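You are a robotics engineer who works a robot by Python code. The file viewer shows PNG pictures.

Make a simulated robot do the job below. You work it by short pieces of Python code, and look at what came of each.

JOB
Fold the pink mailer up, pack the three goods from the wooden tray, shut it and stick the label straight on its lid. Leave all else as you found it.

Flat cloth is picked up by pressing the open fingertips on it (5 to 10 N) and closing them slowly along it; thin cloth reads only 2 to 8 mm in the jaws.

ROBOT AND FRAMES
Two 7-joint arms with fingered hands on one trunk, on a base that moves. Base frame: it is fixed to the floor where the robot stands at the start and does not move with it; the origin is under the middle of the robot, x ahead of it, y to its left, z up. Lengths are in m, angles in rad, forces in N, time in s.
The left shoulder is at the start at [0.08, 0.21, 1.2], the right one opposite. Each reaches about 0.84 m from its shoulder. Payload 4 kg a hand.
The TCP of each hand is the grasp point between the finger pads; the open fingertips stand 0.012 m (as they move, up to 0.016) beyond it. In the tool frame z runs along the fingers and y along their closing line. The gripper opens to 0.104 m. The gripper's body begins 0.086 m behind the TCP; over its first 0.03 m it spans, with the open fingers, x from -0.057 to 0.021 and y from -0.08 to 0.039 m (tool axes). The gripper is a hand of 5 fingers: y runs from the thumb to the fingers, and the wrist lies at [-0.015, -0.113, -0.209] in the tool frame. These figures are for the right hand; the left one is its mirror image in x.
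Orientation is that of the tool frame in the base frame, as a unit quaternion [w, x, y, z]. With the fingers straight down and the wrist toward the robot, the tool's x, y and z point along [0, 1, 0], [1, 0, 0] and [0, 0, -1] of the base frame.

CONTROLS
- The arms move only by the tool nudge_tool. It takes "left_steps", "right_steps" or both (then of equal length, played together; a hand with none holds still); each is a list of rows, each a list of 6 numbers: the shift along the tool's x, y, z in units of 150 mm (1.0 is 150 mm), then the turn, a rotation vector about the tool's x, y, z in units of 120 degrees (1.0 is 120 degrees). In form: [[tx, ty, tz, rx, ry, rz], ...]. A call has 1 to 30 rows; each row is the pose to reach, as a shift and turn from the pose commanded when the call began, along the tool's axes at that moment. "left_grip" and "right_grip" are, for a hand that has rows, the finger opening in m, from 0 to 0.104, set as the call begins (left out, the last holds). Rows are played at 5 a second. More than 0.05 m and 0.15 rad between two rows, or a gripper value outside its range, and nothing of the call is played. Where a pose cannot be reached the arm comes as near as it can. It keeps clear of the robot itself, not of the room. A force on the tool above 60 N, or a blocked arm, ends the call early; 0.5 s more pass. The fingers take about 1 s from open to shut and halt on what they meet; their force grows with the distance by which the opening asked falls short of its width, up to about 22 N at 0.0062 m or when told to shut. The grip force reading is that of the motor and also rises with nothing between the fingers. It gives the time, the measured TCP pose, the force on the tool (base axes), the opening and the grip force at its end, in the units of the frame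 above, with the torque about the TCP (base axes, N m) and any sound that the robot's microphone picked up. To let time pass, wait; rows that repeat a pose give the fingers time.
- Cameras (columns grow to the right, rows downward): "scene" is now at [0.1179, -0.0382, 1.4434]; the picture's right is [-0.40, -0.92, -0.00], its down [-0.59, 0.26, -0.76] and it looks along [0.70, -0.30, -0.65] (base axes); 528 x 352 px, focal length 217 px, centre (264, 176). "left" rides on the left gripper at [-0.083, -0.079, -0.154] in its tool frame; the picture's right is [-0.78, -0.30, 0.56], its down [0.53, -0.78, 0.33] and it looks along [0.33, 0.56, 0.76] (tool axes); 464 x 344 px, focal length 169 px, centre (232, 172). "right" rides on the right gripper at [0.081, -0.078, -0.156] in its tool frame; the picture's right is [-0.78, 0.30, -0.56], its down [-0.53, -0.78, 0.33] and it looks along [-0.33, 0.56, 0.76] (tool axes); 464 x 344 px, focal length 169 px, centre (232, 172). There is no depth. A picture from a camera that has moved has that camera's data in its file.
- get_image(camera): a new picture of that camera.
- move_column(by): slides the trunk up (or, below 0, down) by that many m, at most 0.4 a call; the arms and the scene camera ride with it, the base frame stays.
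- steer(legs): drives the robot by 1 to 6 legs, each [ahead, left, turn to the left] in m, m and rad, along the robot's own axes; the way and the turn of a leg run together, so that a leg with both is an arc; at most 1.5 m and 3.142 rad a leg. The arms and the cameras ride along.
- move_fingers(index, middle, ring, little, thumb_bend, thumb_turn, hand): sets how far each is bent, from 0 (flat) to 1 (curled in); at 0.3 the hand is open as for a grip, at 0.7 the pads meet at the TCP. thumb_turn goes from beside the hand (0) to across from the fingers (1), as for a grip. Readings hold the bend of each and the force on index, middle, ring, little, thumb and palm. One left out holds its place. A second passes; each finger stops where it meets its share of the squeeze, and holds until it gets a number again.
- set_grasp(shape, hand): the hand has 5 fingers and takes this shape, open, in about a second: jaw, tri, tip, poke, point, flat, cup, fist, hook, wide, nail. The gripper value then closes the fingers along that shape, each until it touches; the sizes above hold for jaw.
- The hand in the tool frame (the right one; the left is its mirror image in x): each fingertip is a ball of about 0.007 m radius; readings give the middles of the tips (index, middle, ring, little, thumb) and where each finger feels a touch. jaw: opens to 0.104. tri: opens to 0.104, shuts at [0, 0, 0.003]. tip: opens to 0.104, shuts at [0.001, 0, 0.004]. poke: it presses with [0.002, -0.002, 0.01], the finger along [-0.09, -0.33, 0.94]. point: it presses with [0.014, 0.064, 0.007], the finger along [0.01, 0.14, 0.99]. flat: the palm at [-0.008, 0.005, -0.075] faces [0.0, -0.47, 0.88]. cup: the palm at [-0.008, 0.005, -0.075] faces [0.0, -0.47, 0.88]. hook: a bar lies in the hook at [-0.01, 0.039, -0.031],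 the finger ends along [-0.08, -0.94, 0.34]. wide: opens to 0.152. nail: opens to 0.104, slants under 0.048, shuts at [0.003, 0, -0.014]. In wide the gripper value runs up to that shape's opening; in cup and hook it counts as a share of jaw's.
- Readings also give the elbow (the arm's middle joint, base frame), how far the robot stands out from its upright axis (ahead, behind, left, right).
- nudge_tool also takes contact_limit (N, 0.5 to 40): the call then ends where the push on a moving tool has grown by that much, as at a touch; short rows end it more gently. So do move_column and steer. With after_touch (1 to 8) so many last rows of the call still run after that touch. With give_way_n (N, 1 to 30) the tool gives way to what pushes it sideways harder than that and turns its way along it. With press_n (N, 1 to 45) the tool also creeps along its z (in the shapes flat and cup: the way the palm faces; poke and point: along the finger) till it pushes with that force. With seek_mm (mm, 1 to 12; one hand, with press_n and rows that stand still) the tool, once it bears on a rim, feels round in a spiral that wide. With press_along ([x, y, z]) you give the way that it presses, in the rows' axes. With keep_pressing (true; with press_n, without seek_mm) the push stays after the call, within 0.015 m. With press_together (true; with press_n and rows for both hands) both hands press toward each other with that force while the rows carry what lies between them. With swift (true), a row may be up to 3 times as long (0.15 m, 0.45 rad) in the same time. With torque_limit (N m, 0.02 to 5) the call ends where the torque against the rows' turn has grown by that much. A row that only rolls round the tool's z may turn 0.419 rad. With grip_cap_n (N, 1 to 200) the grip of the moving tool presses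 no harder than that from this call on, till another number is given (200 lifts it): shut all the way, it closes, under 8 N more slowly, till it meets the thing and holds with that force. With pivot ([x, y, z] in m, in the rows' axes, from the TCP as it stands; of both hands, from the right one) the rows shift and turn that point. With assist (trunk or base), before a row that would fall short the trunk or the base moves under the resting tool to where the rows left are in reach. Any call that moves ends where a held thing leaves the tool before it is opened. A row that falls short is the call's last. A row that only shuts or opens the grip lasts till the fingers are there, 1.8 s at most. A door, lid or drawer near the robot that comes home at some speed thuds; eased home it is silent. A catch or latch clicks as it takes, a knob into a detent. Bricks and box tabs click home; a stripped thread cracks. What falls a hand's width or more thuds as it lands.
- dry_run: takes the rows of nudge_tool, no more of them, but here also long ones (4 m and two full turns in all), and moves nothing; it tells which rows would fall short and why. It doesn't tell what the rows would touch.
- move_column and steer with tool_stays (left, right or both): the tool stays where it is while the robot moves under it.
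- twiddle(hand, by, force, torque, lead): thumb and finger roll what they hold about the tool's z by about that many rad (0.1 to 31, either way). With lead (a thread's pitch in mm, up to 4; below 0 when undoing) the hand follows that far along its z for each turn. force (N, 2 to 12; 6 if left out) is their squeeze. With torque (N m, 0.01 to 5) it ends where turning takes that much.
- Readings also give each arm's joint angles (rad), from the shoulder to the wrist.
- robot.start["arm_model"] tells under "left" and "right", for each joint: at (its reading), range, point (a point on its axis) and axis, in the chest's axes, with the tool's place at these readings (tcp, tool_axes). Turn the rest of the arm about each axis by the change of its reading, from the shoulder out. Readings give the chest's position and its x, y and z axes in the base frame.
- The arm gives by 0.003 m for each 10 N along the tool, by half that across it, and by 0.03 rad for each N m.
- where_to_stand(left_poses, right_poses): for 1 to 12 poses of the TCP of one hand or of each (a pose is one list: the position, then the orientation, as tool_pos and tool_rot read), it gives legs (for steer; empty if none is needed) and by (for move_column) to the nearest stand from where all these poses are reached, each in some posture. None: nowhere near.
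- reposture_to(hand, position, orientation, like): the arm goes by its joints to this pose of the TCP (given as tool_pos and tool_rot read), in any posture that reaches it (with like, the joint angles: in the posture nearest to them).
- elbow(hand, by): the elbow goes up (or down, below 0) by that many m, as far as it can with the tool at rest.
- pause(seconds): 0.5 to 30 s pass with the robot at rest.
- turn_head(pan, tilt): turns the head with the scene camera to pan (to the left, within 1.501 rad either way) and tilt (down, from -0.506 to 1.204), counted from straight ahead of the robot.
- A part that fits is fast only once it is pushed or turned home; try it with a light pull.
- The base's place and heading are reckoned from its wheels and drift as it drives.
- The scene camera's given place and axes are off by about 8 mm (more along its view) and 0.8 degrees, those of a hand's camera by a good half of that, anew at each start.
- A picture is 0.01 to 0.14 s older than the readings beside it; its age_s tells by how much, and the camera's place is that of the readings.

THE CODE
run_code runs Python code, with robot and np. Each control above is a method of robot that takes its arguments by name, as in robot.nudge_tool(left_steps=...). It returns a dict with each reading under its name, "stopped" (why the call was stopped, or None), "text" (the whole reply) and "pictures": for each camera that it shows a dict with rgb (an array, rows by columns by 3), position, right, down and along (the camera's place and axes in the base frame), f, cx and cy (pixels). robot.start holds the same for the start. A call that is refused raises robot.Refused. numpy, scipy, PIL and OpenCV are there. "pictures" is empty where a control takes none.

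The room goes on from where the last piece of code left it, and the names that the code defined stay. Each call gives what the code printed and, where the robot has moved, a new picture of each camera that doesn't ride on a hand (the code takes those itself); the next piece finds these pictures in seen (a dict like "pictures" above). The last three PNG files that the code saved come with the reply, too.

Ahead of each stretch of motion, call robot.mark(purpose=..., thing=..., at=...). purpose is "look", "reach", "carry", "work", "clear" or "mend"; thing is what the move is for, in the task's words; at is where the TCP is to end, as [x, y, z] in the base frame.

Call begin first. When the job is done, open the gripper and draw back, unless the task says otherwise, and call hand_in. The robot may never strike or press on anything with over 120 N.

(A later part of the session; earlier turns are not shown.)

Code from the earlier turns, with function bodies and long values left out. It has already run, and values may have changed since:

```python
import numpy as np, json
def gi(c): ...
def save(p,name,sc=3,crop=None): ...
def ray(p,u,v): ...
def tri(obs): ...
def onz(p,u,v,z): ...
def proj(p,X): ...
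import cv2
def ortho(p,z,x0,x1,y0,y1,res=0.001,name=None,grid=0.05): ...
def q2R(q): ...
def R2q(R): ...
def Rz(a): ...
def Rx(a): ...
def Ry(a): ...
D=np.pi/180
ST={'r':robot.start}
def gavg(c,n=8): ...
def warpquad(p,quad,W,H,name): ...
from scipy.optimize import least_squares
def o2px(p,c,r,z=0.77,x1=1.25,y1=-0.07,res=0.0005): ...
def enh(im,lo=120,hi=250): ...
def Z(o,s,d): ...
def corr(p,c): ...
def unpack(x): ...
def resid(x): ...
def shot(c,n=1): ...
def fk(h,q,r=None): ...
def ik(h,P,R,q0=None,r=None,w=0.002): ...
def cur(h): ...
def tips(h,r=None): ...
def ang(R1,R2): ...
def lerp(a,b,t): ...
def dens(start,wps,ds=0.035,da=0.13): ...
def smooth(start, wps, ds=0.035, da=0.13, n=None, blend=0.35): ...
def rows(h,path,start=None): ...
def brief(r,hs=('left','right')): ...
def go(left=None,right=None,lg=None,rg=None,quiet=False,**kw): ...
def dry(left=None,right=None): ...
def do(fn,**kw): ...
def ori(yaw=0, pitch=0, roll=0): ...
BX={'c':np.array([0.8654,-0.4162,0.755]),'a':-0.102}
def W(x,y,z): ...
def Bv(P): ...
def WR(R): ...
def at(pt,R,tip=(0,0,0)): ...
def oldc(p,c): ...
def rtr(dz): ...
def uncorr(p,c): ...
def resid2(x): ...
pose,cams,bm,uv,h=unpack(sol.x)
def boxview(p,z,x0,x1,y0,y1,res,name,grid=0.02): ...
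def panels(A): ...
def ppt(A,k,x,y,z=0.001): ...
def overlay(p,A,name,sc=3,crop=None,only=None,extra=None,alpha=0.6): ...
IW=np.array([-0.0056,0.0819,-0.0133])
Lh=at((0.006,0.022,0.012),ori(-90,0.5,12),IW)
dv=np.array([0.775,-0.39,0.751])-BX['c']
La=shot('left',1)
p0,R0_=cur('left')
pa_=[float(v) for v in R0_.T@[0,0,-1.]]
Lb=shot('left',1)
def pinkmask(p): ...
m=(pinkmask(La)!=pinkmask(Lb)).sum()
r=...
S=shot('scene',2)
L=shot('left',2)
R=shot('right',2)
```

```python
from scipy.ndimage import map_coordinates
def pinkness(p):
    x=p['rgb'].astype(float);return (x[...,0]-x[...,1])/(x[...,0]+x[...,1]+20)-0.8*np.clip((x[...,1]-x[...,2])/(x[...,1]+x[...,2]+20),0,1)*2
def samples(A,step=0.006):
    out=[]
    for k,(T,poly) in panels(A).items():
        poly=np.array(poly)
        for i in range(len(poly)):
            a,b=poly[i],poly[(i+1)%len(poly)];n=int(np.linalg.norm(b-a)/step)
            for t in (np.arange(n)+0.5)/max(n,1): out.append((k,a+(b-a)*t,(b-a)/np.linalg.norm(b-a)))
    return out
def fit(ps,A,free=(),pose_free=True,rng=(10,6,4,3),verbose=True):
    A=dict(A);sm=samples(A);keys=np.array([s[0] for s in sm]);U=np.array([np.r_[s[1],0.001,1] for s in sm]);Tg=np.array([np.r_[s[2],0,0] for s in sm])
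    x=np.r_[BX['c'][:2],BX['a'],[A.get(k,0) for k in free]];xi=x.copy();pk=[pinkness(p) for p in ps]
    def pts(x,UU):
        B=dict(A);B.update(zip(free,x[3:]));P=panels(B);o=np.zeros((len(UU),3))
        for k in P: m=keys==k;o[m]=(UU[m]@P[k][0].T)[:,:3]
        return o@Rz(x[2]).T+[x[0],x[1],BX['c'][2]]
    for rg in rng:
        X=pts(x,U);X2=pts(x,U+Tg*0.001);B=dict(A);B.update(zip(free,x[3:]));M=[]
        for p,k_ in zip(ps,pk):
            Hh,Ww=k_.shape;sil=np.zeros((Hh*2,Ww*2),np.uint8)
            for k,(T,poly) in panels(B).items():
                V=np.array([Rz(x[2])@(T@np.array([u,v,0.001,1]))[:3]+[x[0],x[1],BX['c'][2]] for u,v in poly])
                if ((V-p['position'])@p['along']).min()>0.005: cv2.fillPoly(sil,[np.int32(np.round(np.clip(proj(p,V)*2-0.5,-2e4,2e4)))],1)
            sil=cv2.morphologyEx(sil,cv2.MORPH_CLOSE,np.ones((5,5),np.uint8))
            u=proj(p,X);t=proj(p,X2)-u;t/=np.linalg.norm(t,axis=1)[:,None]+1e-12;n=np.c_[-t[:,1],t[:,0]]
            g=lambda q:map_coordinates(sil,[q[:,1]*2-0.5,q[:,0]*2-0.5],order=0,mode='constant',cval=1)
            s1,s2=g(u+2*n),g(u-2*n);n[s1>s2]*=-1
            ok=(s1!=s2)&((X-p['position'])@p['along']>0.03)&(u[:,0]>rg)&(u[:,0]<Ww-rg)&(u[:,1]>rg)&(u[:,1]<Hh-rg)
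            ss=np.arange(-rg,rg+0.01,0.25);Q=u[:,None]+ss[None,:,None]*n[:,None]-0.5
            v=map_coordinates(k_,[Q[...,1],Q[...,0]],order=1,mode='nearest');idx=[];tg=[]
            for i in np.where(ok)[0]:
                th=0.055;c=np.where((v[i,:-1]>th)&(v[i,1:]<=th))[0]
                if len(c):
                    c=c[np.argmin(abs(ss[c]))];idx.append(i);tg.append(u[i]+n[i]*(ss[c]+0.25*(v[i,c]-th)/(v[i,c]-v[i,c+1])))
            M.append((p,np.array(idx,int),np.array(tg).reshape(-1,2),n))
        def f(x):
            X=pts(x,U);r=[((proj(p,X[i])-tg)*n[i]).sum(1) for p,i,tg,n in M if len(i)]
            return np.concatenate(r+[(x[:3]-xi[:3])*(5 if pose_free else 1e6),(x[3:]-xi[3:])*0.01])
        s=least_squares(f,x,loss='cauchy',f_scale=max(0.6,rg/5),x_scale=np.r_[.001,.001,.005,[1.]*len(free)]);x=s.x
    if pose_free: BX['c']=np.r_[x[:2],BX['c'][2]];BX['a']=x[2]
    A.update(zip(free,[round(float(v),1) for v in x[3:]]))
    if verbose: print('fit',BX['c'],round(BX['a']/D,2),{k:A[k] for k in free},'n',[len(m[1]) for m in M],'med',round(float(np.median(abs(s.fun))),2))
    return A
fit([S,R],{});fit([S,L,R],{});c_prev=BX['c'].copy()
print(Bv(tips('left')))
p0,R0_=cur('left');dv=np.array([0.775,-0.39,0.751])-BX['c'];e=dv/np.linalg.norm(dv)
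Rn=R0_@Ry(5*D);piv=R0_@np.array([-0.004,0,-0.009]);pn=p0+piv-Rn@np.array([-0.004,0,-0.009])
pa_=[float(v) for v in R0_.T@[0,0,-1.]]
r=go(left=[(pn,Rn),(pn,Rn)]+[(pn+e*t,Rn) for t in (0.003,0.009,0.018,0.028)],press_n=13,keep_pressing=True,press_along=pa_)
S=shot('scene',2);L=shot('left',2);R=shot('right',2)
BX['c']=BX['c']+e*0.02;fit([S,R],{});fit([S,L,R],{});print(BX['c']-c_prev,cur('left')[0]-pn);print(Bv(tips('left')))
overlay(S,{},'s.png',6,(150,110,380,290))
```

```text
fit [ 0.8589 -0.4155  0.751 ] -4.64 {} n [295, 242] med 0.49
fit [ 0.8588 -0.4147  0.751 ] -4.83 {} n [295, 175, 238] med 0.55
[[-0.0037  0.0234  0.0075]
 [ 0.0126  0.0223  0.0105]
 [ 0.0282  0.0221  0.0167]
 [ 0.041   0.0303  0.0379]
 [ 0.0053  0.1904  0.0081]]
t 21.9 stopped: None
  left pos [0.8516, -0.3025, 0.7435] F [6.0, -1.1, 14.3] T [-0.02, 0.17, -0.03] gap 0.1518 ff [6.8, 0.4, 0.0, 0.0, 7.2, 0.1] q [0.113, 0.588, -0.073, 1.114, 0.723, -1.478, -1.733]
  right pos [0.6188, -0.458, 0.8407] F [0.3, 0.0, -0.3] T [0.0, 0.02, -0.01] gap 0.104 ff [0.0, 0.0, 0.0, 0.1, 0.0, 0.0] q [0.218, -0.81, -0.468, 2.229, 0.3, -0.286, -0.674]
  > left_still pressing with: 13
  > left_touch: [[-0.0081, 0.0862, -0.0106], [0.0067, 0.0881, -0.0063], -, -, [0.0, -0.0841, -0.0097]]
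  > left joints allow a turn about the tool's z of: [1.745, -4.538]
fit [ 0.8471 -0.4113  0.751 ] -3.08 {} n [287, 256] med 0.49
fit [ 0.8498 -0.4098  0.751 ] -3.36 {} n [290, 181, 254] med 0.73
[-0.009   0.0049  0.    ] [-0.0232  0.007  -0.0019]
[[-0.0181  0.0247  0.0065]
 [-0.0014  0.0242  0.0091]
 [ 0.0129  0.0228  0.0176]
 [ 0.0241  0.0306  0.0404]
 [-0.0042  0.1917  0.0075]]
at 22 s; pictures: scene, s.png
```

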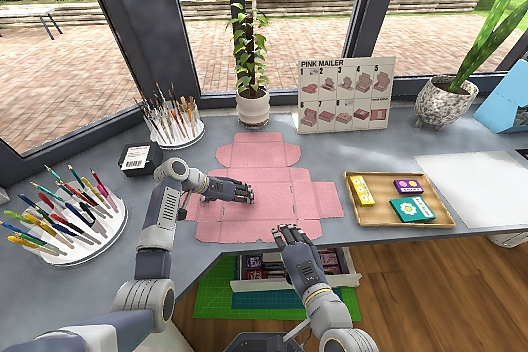

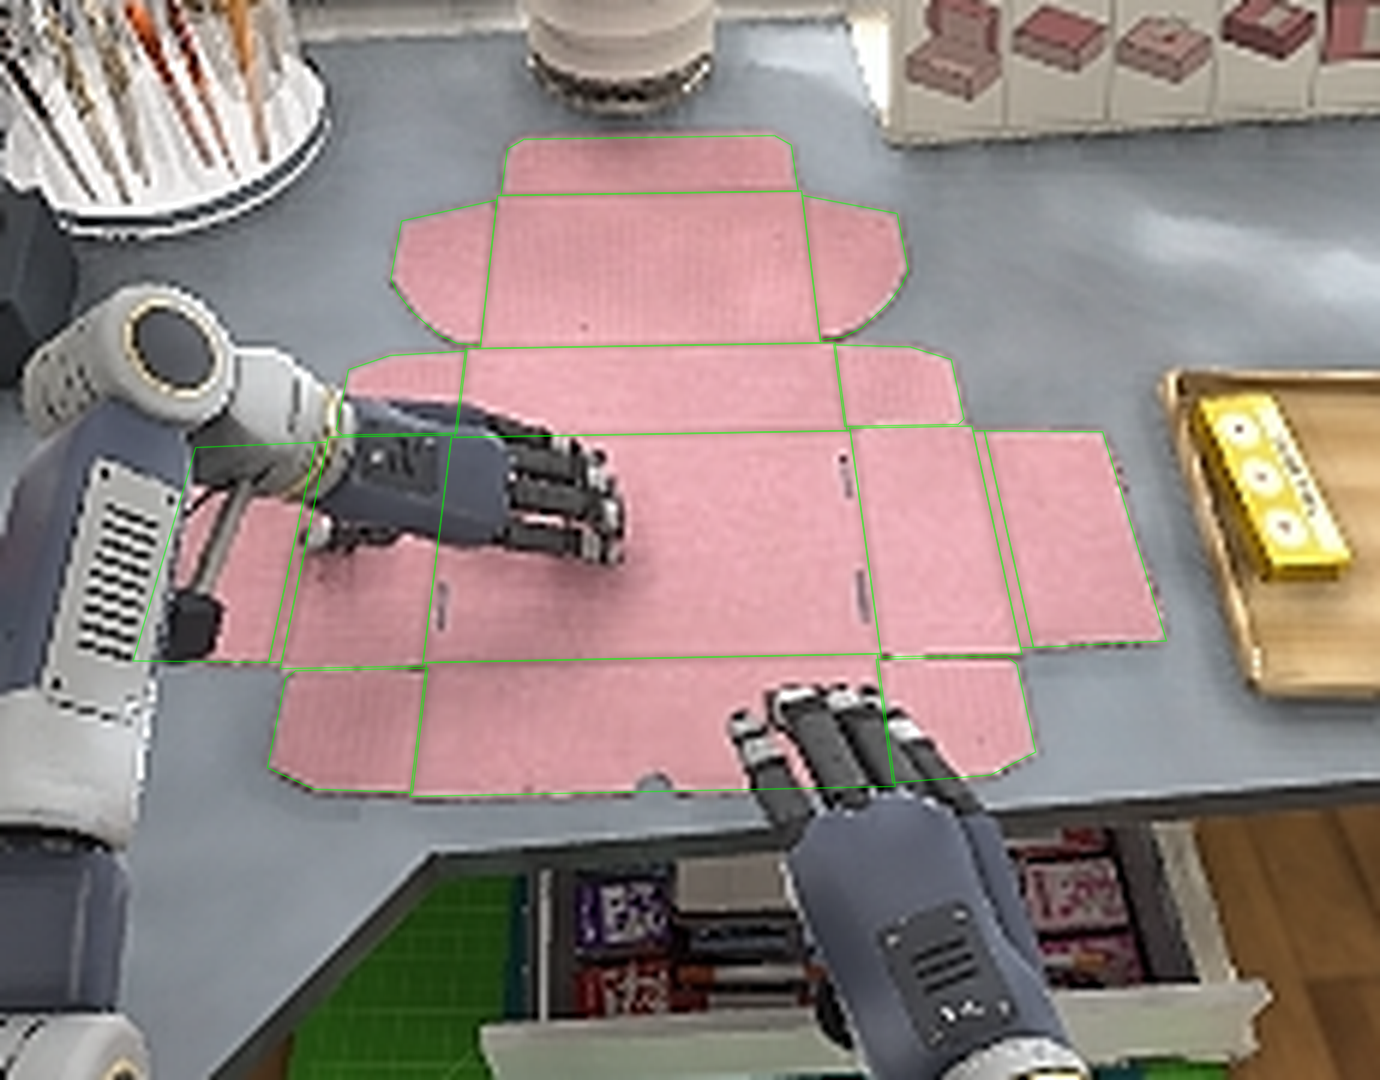

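```python
fit([S,R],{})
robot.mark(purpose='reach',thing='front wall of the pink mailer',at=[float(v) for v in W(-0.14,-0.07,0.012)])
r=do('set_grasp',shape='nail',hand='right')
print(r['right_fingertips'])
TN=np.array([0.002,-0.028,-0.003])
r=go(right=smooth(cur('right'),[at((-0.168,-0.07,0.03),ori(8,14),TN)],ds=0.025,da=0.08),rg=0.045)
print(r['right_fingertips'],r['right_bend']);print(Bv(tips('right')))
S=shot('scene',2);L=shot('left',2);R=shot('right',2)
overlay(R,{},'r.png',3,extra=tips('right'));overlay(S,{},'s.png',6,(150,110,380,290));save(R,'r2.png',10,(170,150,290,270))
```

```text
fit [ 0.8471 -0.4113  0.751 ] -3.08 {} n [287, 257] med 0.49
t 22.8 stopped: None
  left pos [0.8495, -0.3024, 0.7448] F [6.4, -2.7, 15.6] T [0.0, 0.15, -0.04] gap 0.1517 ff [7.8, 0.1, 0.0, 0.0, 7.5, 0.0] q [0.115, 0.59, -0.073, 1.114, 0.724, -1.482, -1.733]
  right pos [0.6187, -0.4581, 0.8409] F [-0.2, 0.5, -0.1] T [0.01, -0.01, -0.01] gap 0.0979 ff [0.0, 0.0, 0.0, 0.0, 0.0, 0.1] q [0.218, -0.812, -0.469, 2.229, 0.3, -0.286, -0.674]
  > left_still pressing with: 13
  > left_touch: [[-0.0088, 0.0867, -0.0102], -, -, -, [-0.001, -0.0843, -0.0096]]
[[-0.0001, 0.0587, 0.002], [-0.0087, -0.0037, -0.0436], [-0.0244, -0.0065, -0.0514], [-0.0361, -0.0092, -0.0552], [-0.0001, -0.0592, 0.0021]]
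t 25.1 stopped: None
  left pos [0.8484, -0.3022, 0.7459] F [2.4, -1.5, 12.2] T [-0.31, 0.16, 0.0] gap 0.1511 ff [8.3, 0.0, 0.1, 0.0, 4.5, 0.0] q [0.115, 0.579, -0.07, 1.122, 0.733, -1.48, -1.733]
  right pos [0.7004, -0.4729, 0.7817] F [-0.2, -0.2, 0.2] T [-0.08, 0.0, -0.04] gap 0.044 ff [0.0, 0.0, 0.1, 0.0, 0.0, 0.0] q [0.663, -0.276, -0.993, 1.983, -0.323, -0.932, 0.11]
  > left_still pressing with: 13
  > left_touch: [[-0.0107, 0.0858, -0.0092], -, -, -, [-0.0017, -0.0835, -0.0104]]
  > right joints allow a turn about the tool's z of: [2.269, -4.538]
[[0.0007, 0.0287, -0.0144], [-0.0091, -0.0041, -0.0468], [-0.0249, -0.0073, -0.0548], [-0.0372, -0.0082, -0.0622], [0.0011, -0.0285, -0.0145]] [0.62, 0.93, 0.95, 0.97, 0.41, 1.0]
[[-0.1192 -0.0654  0.0517]
 [-0.1572 -0.0808  0.075 ]
 [-0.16   -0.0971  0.082 ]
 [-0.1609 -0.1097  0.0889]
 [-0.1742 -0.0727  0.0378]]
at 25 s; pictures: scene, r.png, s.png, r2.png
```

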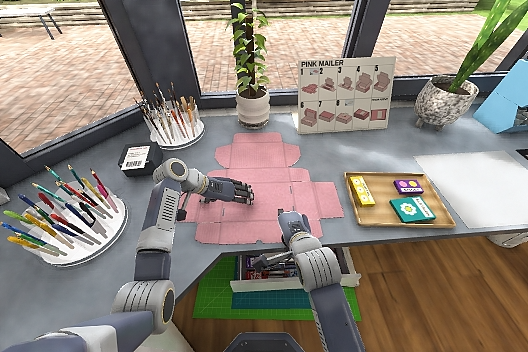

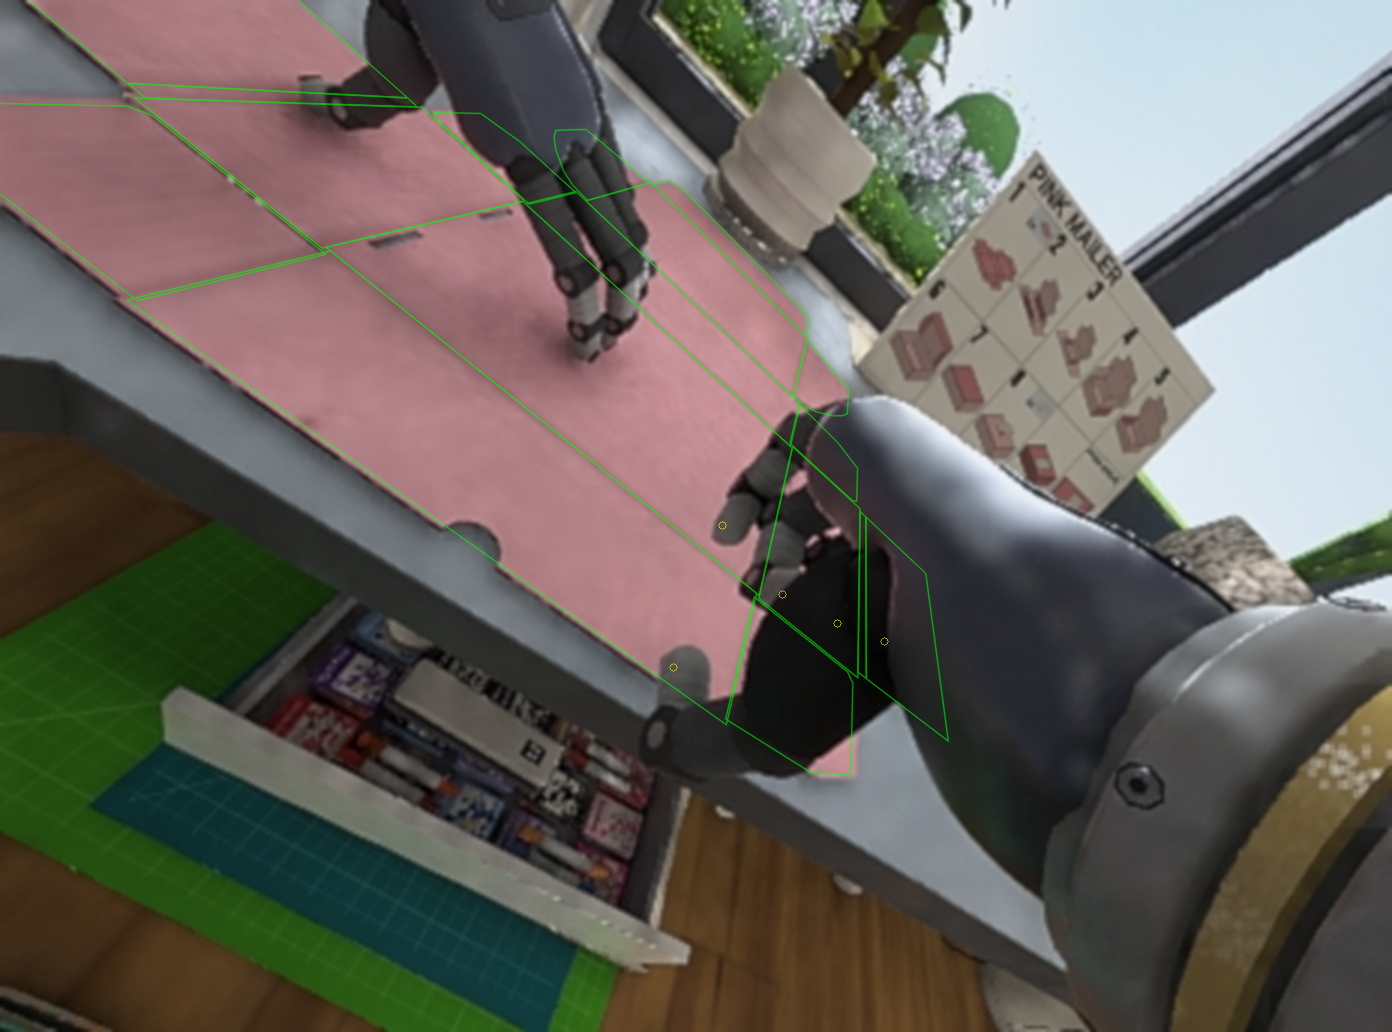

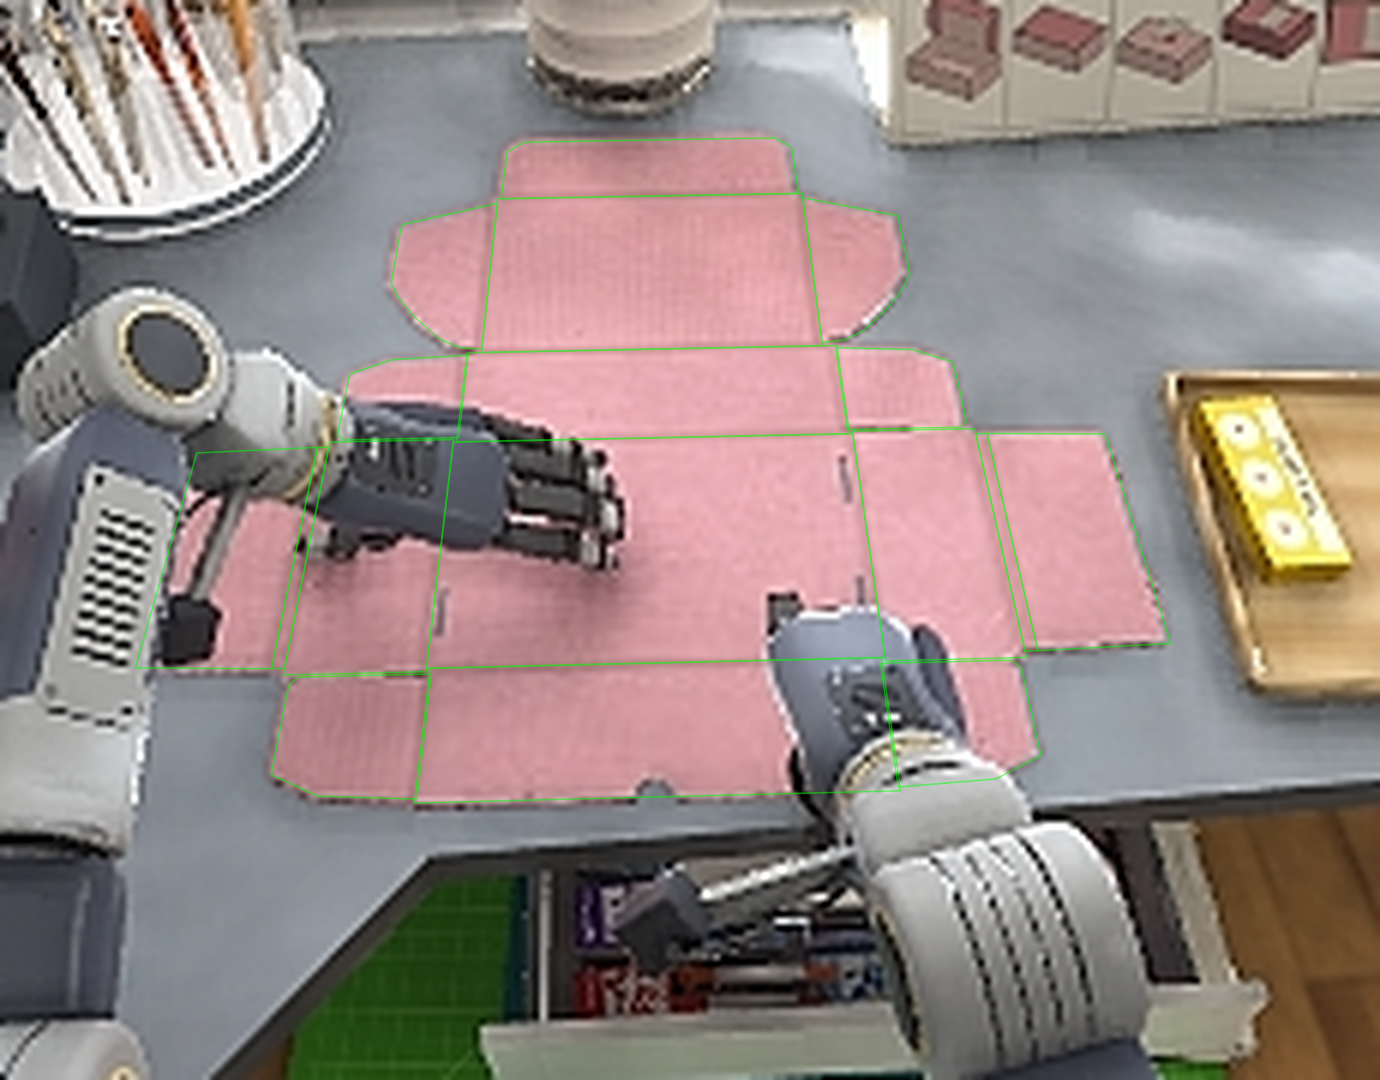

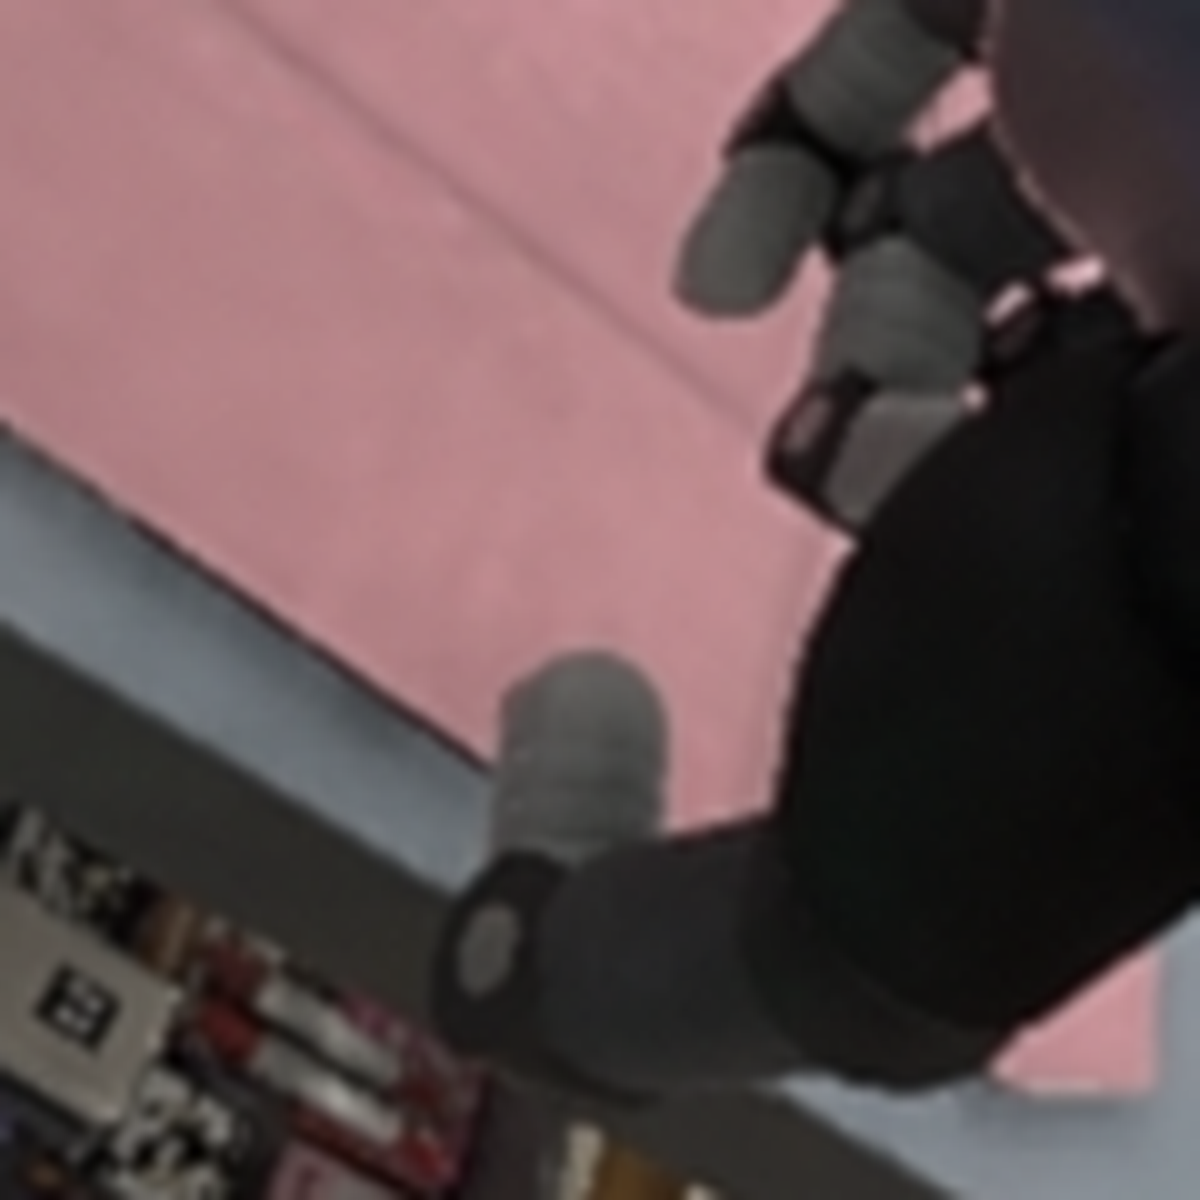

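```python
def tool_ray(p,h,u,v,x):
    P,Rt=cur(h);o,d=ray(p,u,v);o=Rt.T@(o-P);d=Rt.T@d;return o+d*(x-o[0])/d[0]
for x in (0.008,0.010,0.012):
    print('IP disc',tool_ray(R,'right',218.8,244.5,x))
print('nail corner',tool_ray(R,'right',220.3,219.0,0.006))
print('index DIP',tool_ray(R,'right',170+77,150+12,0.007))
overlay(L,{},'l.png',3,extra=tips('right'))
```

```text
IP disc [ 0.008  -0.0517 -0.0304]
IP disc [ 0.01   -0.0525 -0.0342]
IP disc [ 0.012  -0.0532 -0.038 ]
nail corner [ 0.006  -0.0271 -0.0134]
index DIP [ 0.007   0.0358 -0.0307]
at 25 s; pictures: l.png
```

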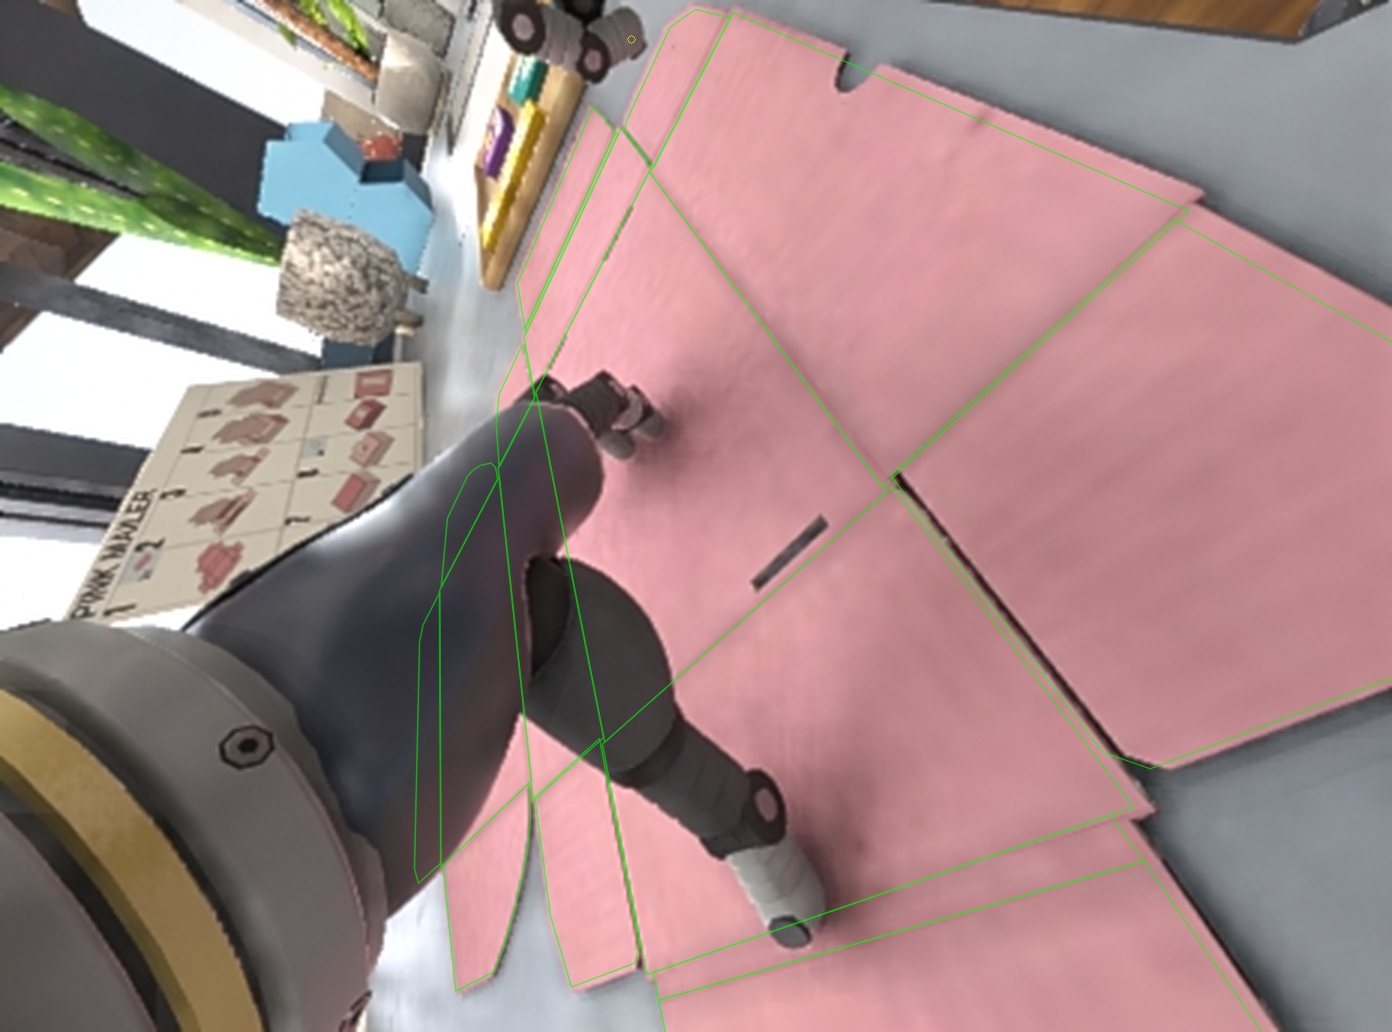

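```python
TN=np.array(ST['r']['right_fingertips'][4])
print('desk edge in box frame',Bv([0.6725,-0.472,0.751]))
Rs=ori(0,9)
r=go(right=dens(cur('right'),[at((-0.167,-0.07,0.013),Rs,TN)],ds=0.009,da=0.06),quiet=True)
print(Bv(tips('right'))[[0,4]])
p0,R0_=cur('right');dn=[float(v) for v in R0_.T@[0,0,-1.]]
r=go(right=[(p0,R0_)]*5,press_n=2,press_along=dn)
print(Bv(tips('right'))[[0,4]])
R=shot('right',2);L=shot('left',2);overlay(R,{},'r.png',10,(170,150,290,270),extra=tips('right'));overlay(L,{},'l.png',10,(180,0,300,70),extra=tips('right'))
```

```text
desk edge in box frame [-0.1711 -0.07    0.    ]
[[-0.1072 -0.0703  0.024 ]
 [-0.1646 -0.07    0.0153]]
t 27.8 stopped: None
  left pos [0.8491, -0.3027, 0.7453] F [-0.1, -0.6, 13.7] T [-0.24, 0.19, -0.01] gap 0.1518 ff [8.1, 0.0, 0.0, 0.0, 5.6, 0.0] q [0.117, 0.579, -0.07, 1.122, 0.731, -1.48, -1.735]
  right pos [0.7078, -0.4747, 0.7514] F [0.3, -0.8, -0.5] T [-0.01, 0.0, -0.01] gap 0.0449 ff [0.0, 0.0, 0.0, 0.0, 0.0, 0.0] q [0.752, -0.154, -1.192, 1.857, -0.457, -1.049, 0.426]
  > left_mean force: [1.28, -0.52, 12.51]
  > left_still pressing with: 13
  > left_touch: [[-0.0088, 0.0871, -0.0104], -, -, -, [-0.0007, -0.0851, -0.0108]]
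  > right_mean force: [-0.09, 0.12, -0.03]
  > right joints allow a turn about the tool's z of: [1.222, -4.189]
[[-0.1096 -0.07    0.0191]
 [-0.1671 -0.0698  0.0106]]
at 28 s; pictures: scene, r.png, l.png
```

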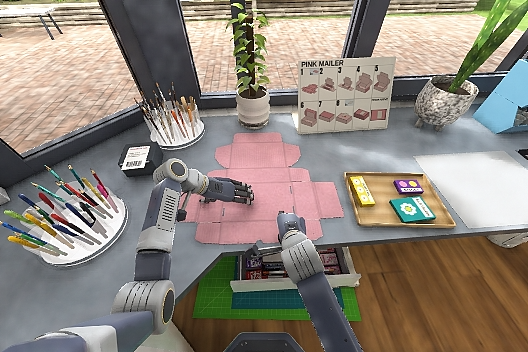

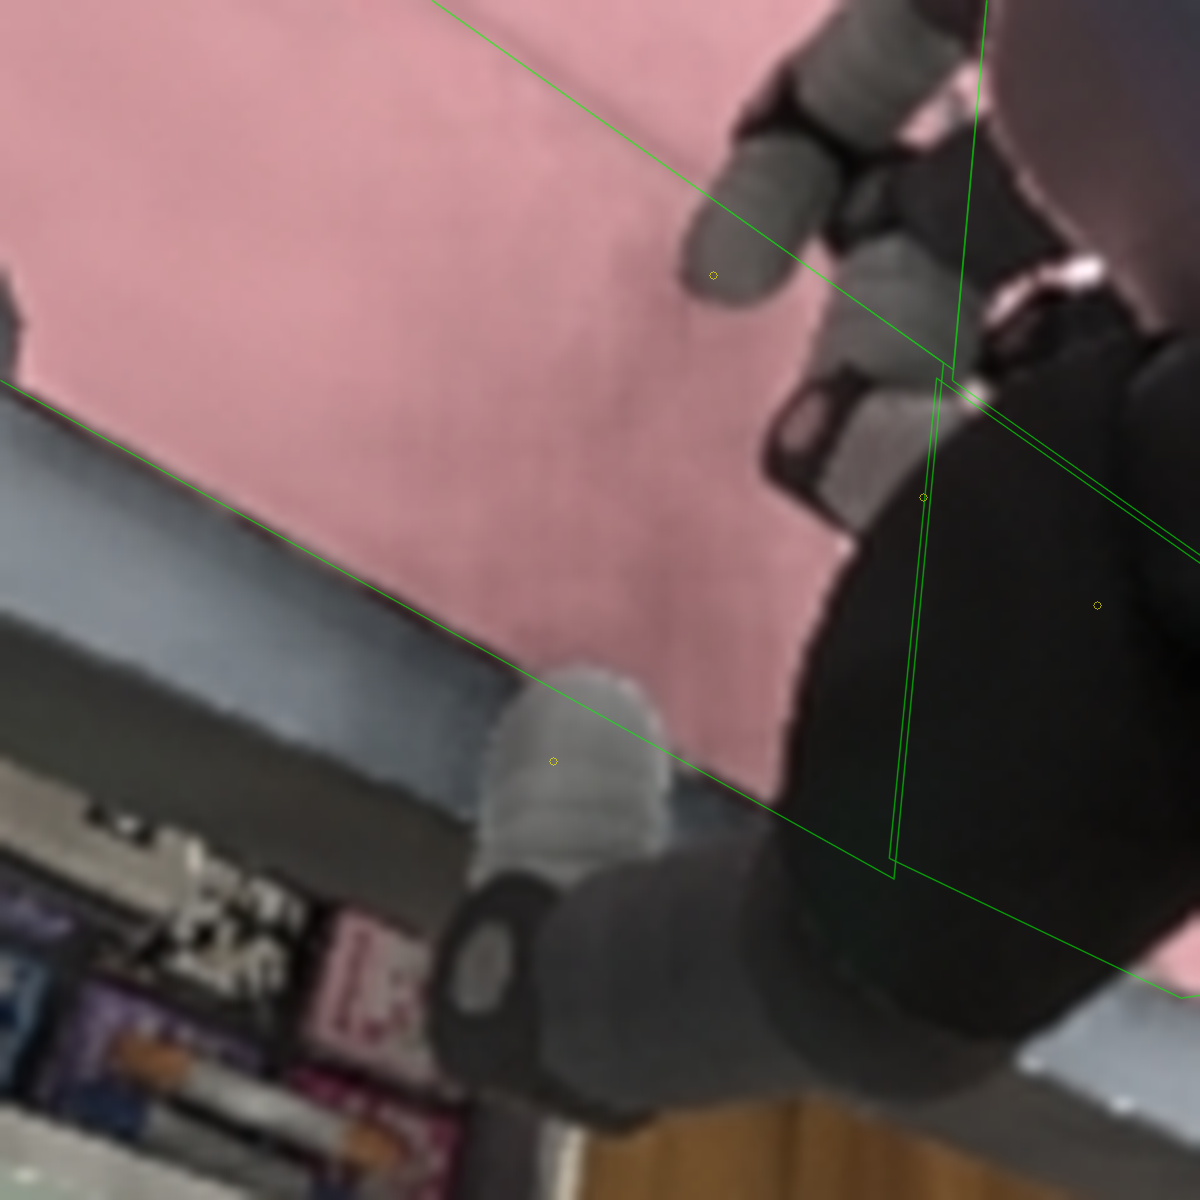

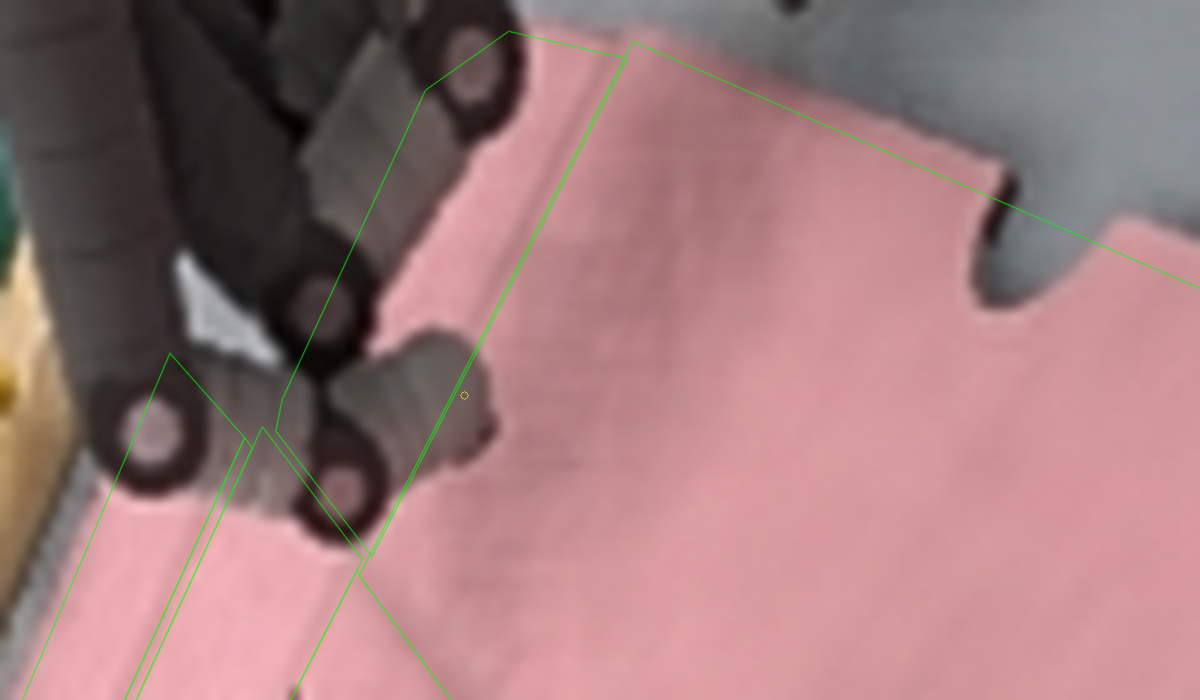

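```python
robot.mark(purpose='work',thing='front wall of the pink mailer',at=[float(v) for v in W(-0.03,-0.07,0.07)])
p0,R0_=cur('right');dn=[float(v) for v in R0_.T@[0,0,-1.]]
r=go(right=[(p0+[0,0,-0.002],R0_)]*5,press_n=3,press_along=dn)
print(Bv(tips('right'))[[0,4]])
```

```text
t 29.1 stopped: None
  left pos [0.8493, -0.3027, 0.7454] F [1.2, -1.2, 13.8] T [-0.2, 0.14, -0.02] gap 0.1518 ff [8.0, 0.0, 0.0, 0.0, 5.5, 0.0] q [0.117, 0.581, -0.07, 1.121, 0.731, -1.482, -1.737]
  right pos [0.7082, -0.4742, 0.7491] F [0.2, 1.7, 2.5] T [0.0, 0.11, -0.06] gap 0.0448 ff [0.0, 0.0, 0.1, 0.0, 3.0, 0.0] q [0.75, -0.155, -1.185, 1.843, -0.457, -1.035, 0.426]
  > left_mean force: [1.27, -0.68, 13.7]
  > left_still pressing with: 13
  > left_touch: [[-0.0092, 0.0869, -0.0107], -, -, -, [-0.0017, -0.0854, -0.0113]]
  > right_mean force: [0.0, 0.27, 2.13]
  > right_touch: [-, -, -, -, [-0.0026, -0.0327, -0.0068]]
  > right joints allow a turn about the tool's z of: [0.175, -4.189]
[[-0.1093 -0.0695  0.0168]
 [-0.1667 -0.0693  0.0083]]
at 29 s; pictures: scene
```

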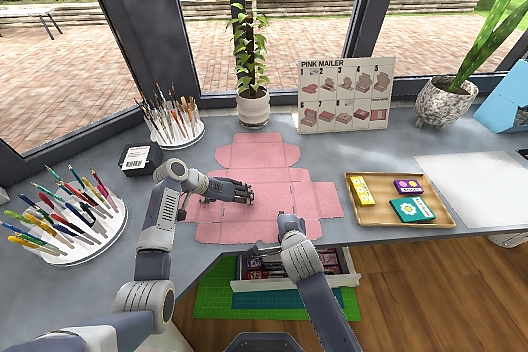

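```python
EX=Rz(BX['a'])[:,0];EY=Rz(BX['a'])[:,1];EZ=np.array([0,0,1.])
p0,R0_=cur('right');dn=[float(v) for v in R0_.T@[0,0,-1.]]
r=go(right=[(p0+EX*t,R0_) for t in (0.003,0.006,0.009,0.012,0.0135,0.0135)],press_n=2.5,press_along=dn)
print(Bv(tips('right'))[[0,4]],r['right_fingertips'][4])
R=shot('right',2);L=shot('left',2);overlay(R,{},'r.png',7,(110,150,290,270),extra=tips('right'));overlay(L,{},'l.png',7,(180,0,400,80),extra=tips('right'))
```

```text
t 30.4 stopped: None
  left pos [0.8486, -0.3016, 0.7447] F [3.0, 0.9, 12.4] T [-0.16, 0.16, 0.19] gap 0.1517 ff [7.4, 0.0, 0.0, 0.1, 5.3, 0.1] q [0.115, 0.581, -0.07, 1.121, 0.726, -1.475, -1.73]
  right pos [0.7207, -0.4759, 0.7477] F [-6.9, -2.1, 1.6] T [-0.03, 0.05, 0.03] gap 0.0471 ff [0.0, 0.0, 0.0, 0.1, 7.2, 0.0] q [0.759, -0.037, -1.257, 1.813, -0.408, -1.089, 0.515]
  > left_still pressing with: 13
  > left_touch: [[-0.0092, 0.0872, -0.0096], -, -, -, [-0.002, -0.0844, -0.0107]]
  > right_touch: [-, -, -, -, [-0.0029, -0.0281, -0.0056]]
  > right joints allow a turn about the tool's z of: [1.222, -4.189]
[[-0.0966 -0.0706  0.0153]
 [-0.1563 -0.0715  0.0056]] [-0.0001, -0.0318, -0.0139]
at 30 s; pictures: scene, r.png, l.png
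```

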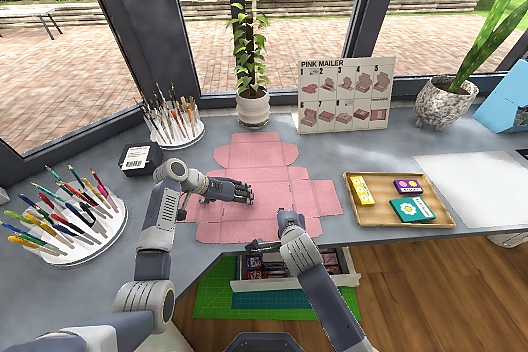

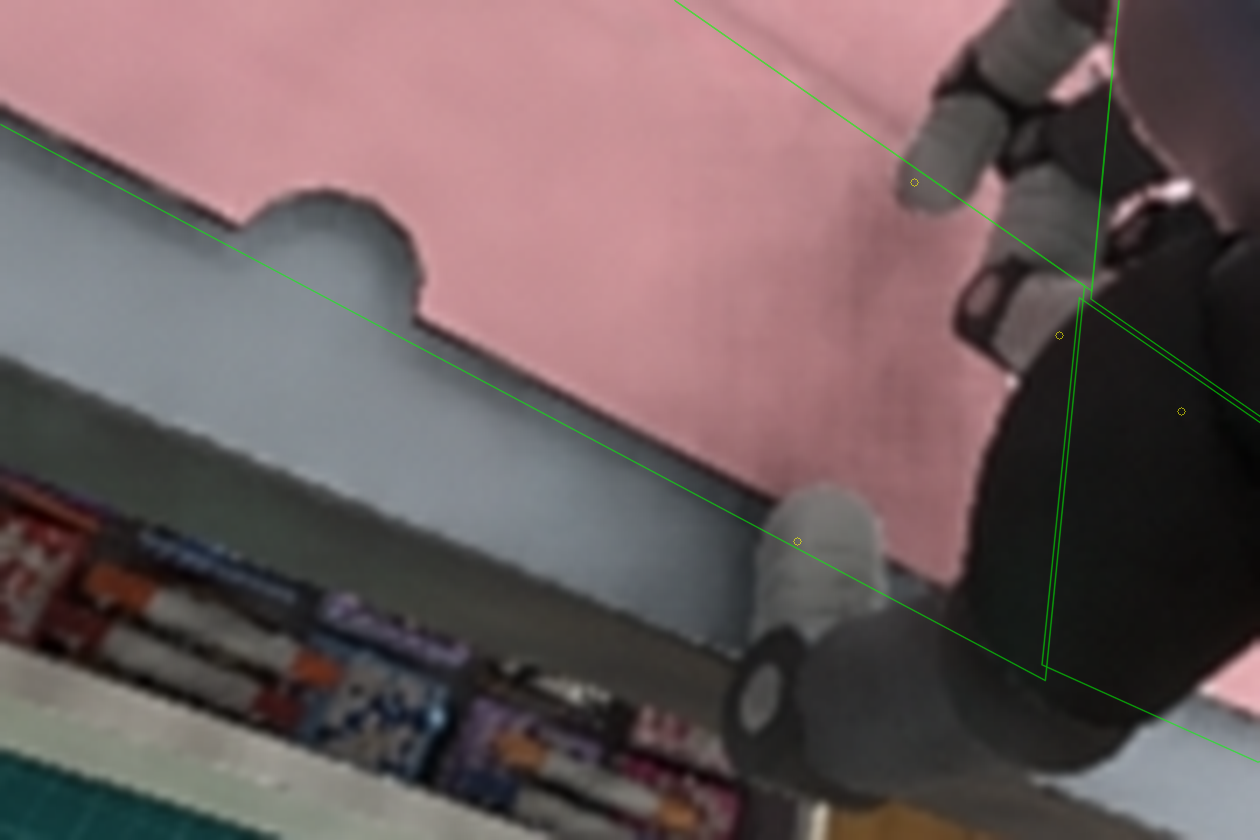

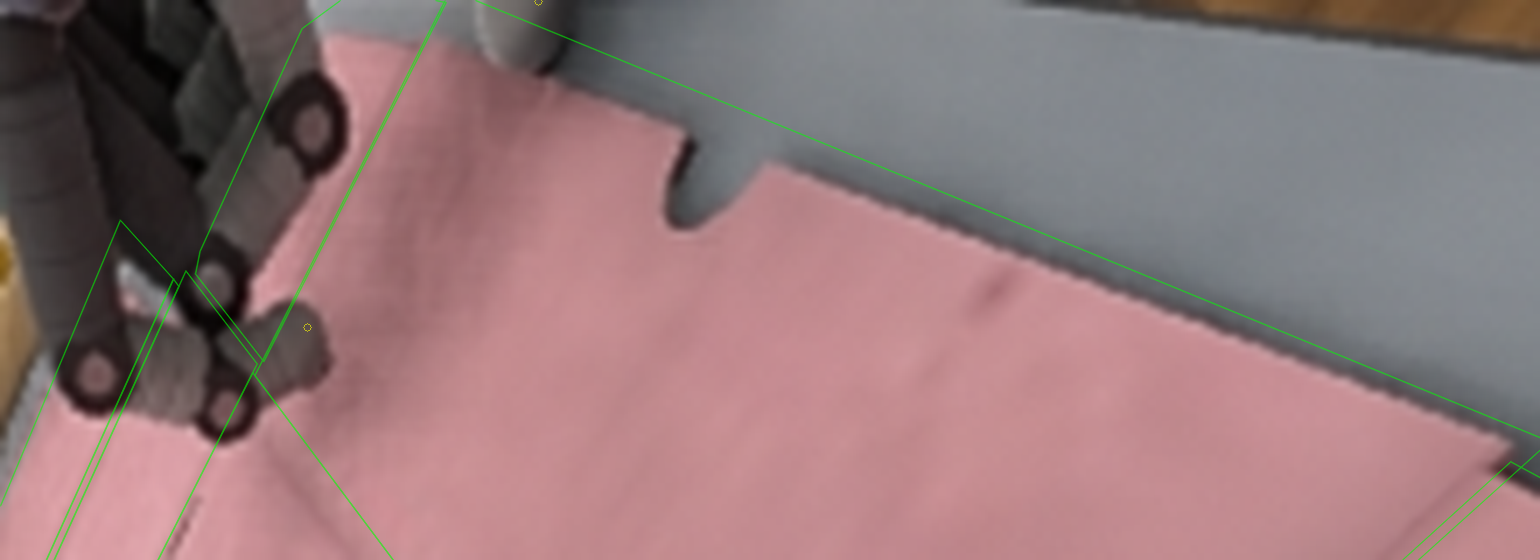

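```python
S=shot('scene',2);fit([S,R],{})
EX=Rz(BX['a'])[:,0];EY=Rz(BX['a'])[:,1]
p0,R0_=cur('right');rr=0.077
def arcp(th,rel=0.001): return p0+EX*(rr*(1-np.cos(th*D))-rel*np.cos(th*D))+EZ*(rr+rel)*np.sin(th*D)
r=go(right=[(arcp(t,0.001*min(1,t/10)),R0_) for t in (2,5,10,16,23,30,36,40)])
print(Bv(tips('right'))[[0,4]],r['right_fingertips'][4])
R=shot('right',2);L=shot('left',2);S=shot('scene',2)
A=fit([S,R],{'f':35},free=['f'],pose_free=False)
overlay(R,A,'r.png',3,extra=tips('right'));overlay(L,A,'l.png',3,extra=tips('right'));overlay(S,A,'s.png',6,(150,110,380,290))
```

```text
fit [ 0.8493 -0.41    0.751 ] -1.43 {} n [290, 145] med 0.46
t 32.5 stopped: None
  left pos [0.8489, -0.3011, 0.7447] F [2.3, 0.4, 13.5] T [-0.25, 0.15, 0.4] gap 0.1516 ff [8.1, 0.0, 0.1, 0.0, 5.1, 0.1] q [0.117, 0.576, -0.068, 1.129, 0.726, -1.475, -1.724]
  right pos [0.7405, -0.476, 0.7975] F [0.1, 0.1, -0.3] T [-0.01, -0.01, 0.01] gap 0.0453 ff [0.1, 0.0, 0.0, 0.1, 0.0, 0.1] q [0.572, 0.269, -1.232, 1.871, -0.244, -1.325, 0.689]
  > left_still pressing with: 13
  > left_touch: [[-0.0092, 0.0867, -0.0097], -, -, -, [-0.0006, -0.0856, -0.0111]]
  > right joints allow a turn about the tool's z of: [1.047, -4.014]
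[[-0.081  -0.0686  0.0652]
 [-0.1399 -0.0669  0.057 ]] [0.001, -0.0307, -0.0155]
fit [ 0.8493 -0.41    0.751 ] -1.43 {'f': 49.1} n [238, 138] med 0.79
at 32 s; pictures: scene, r.png, l.png, s.png
```

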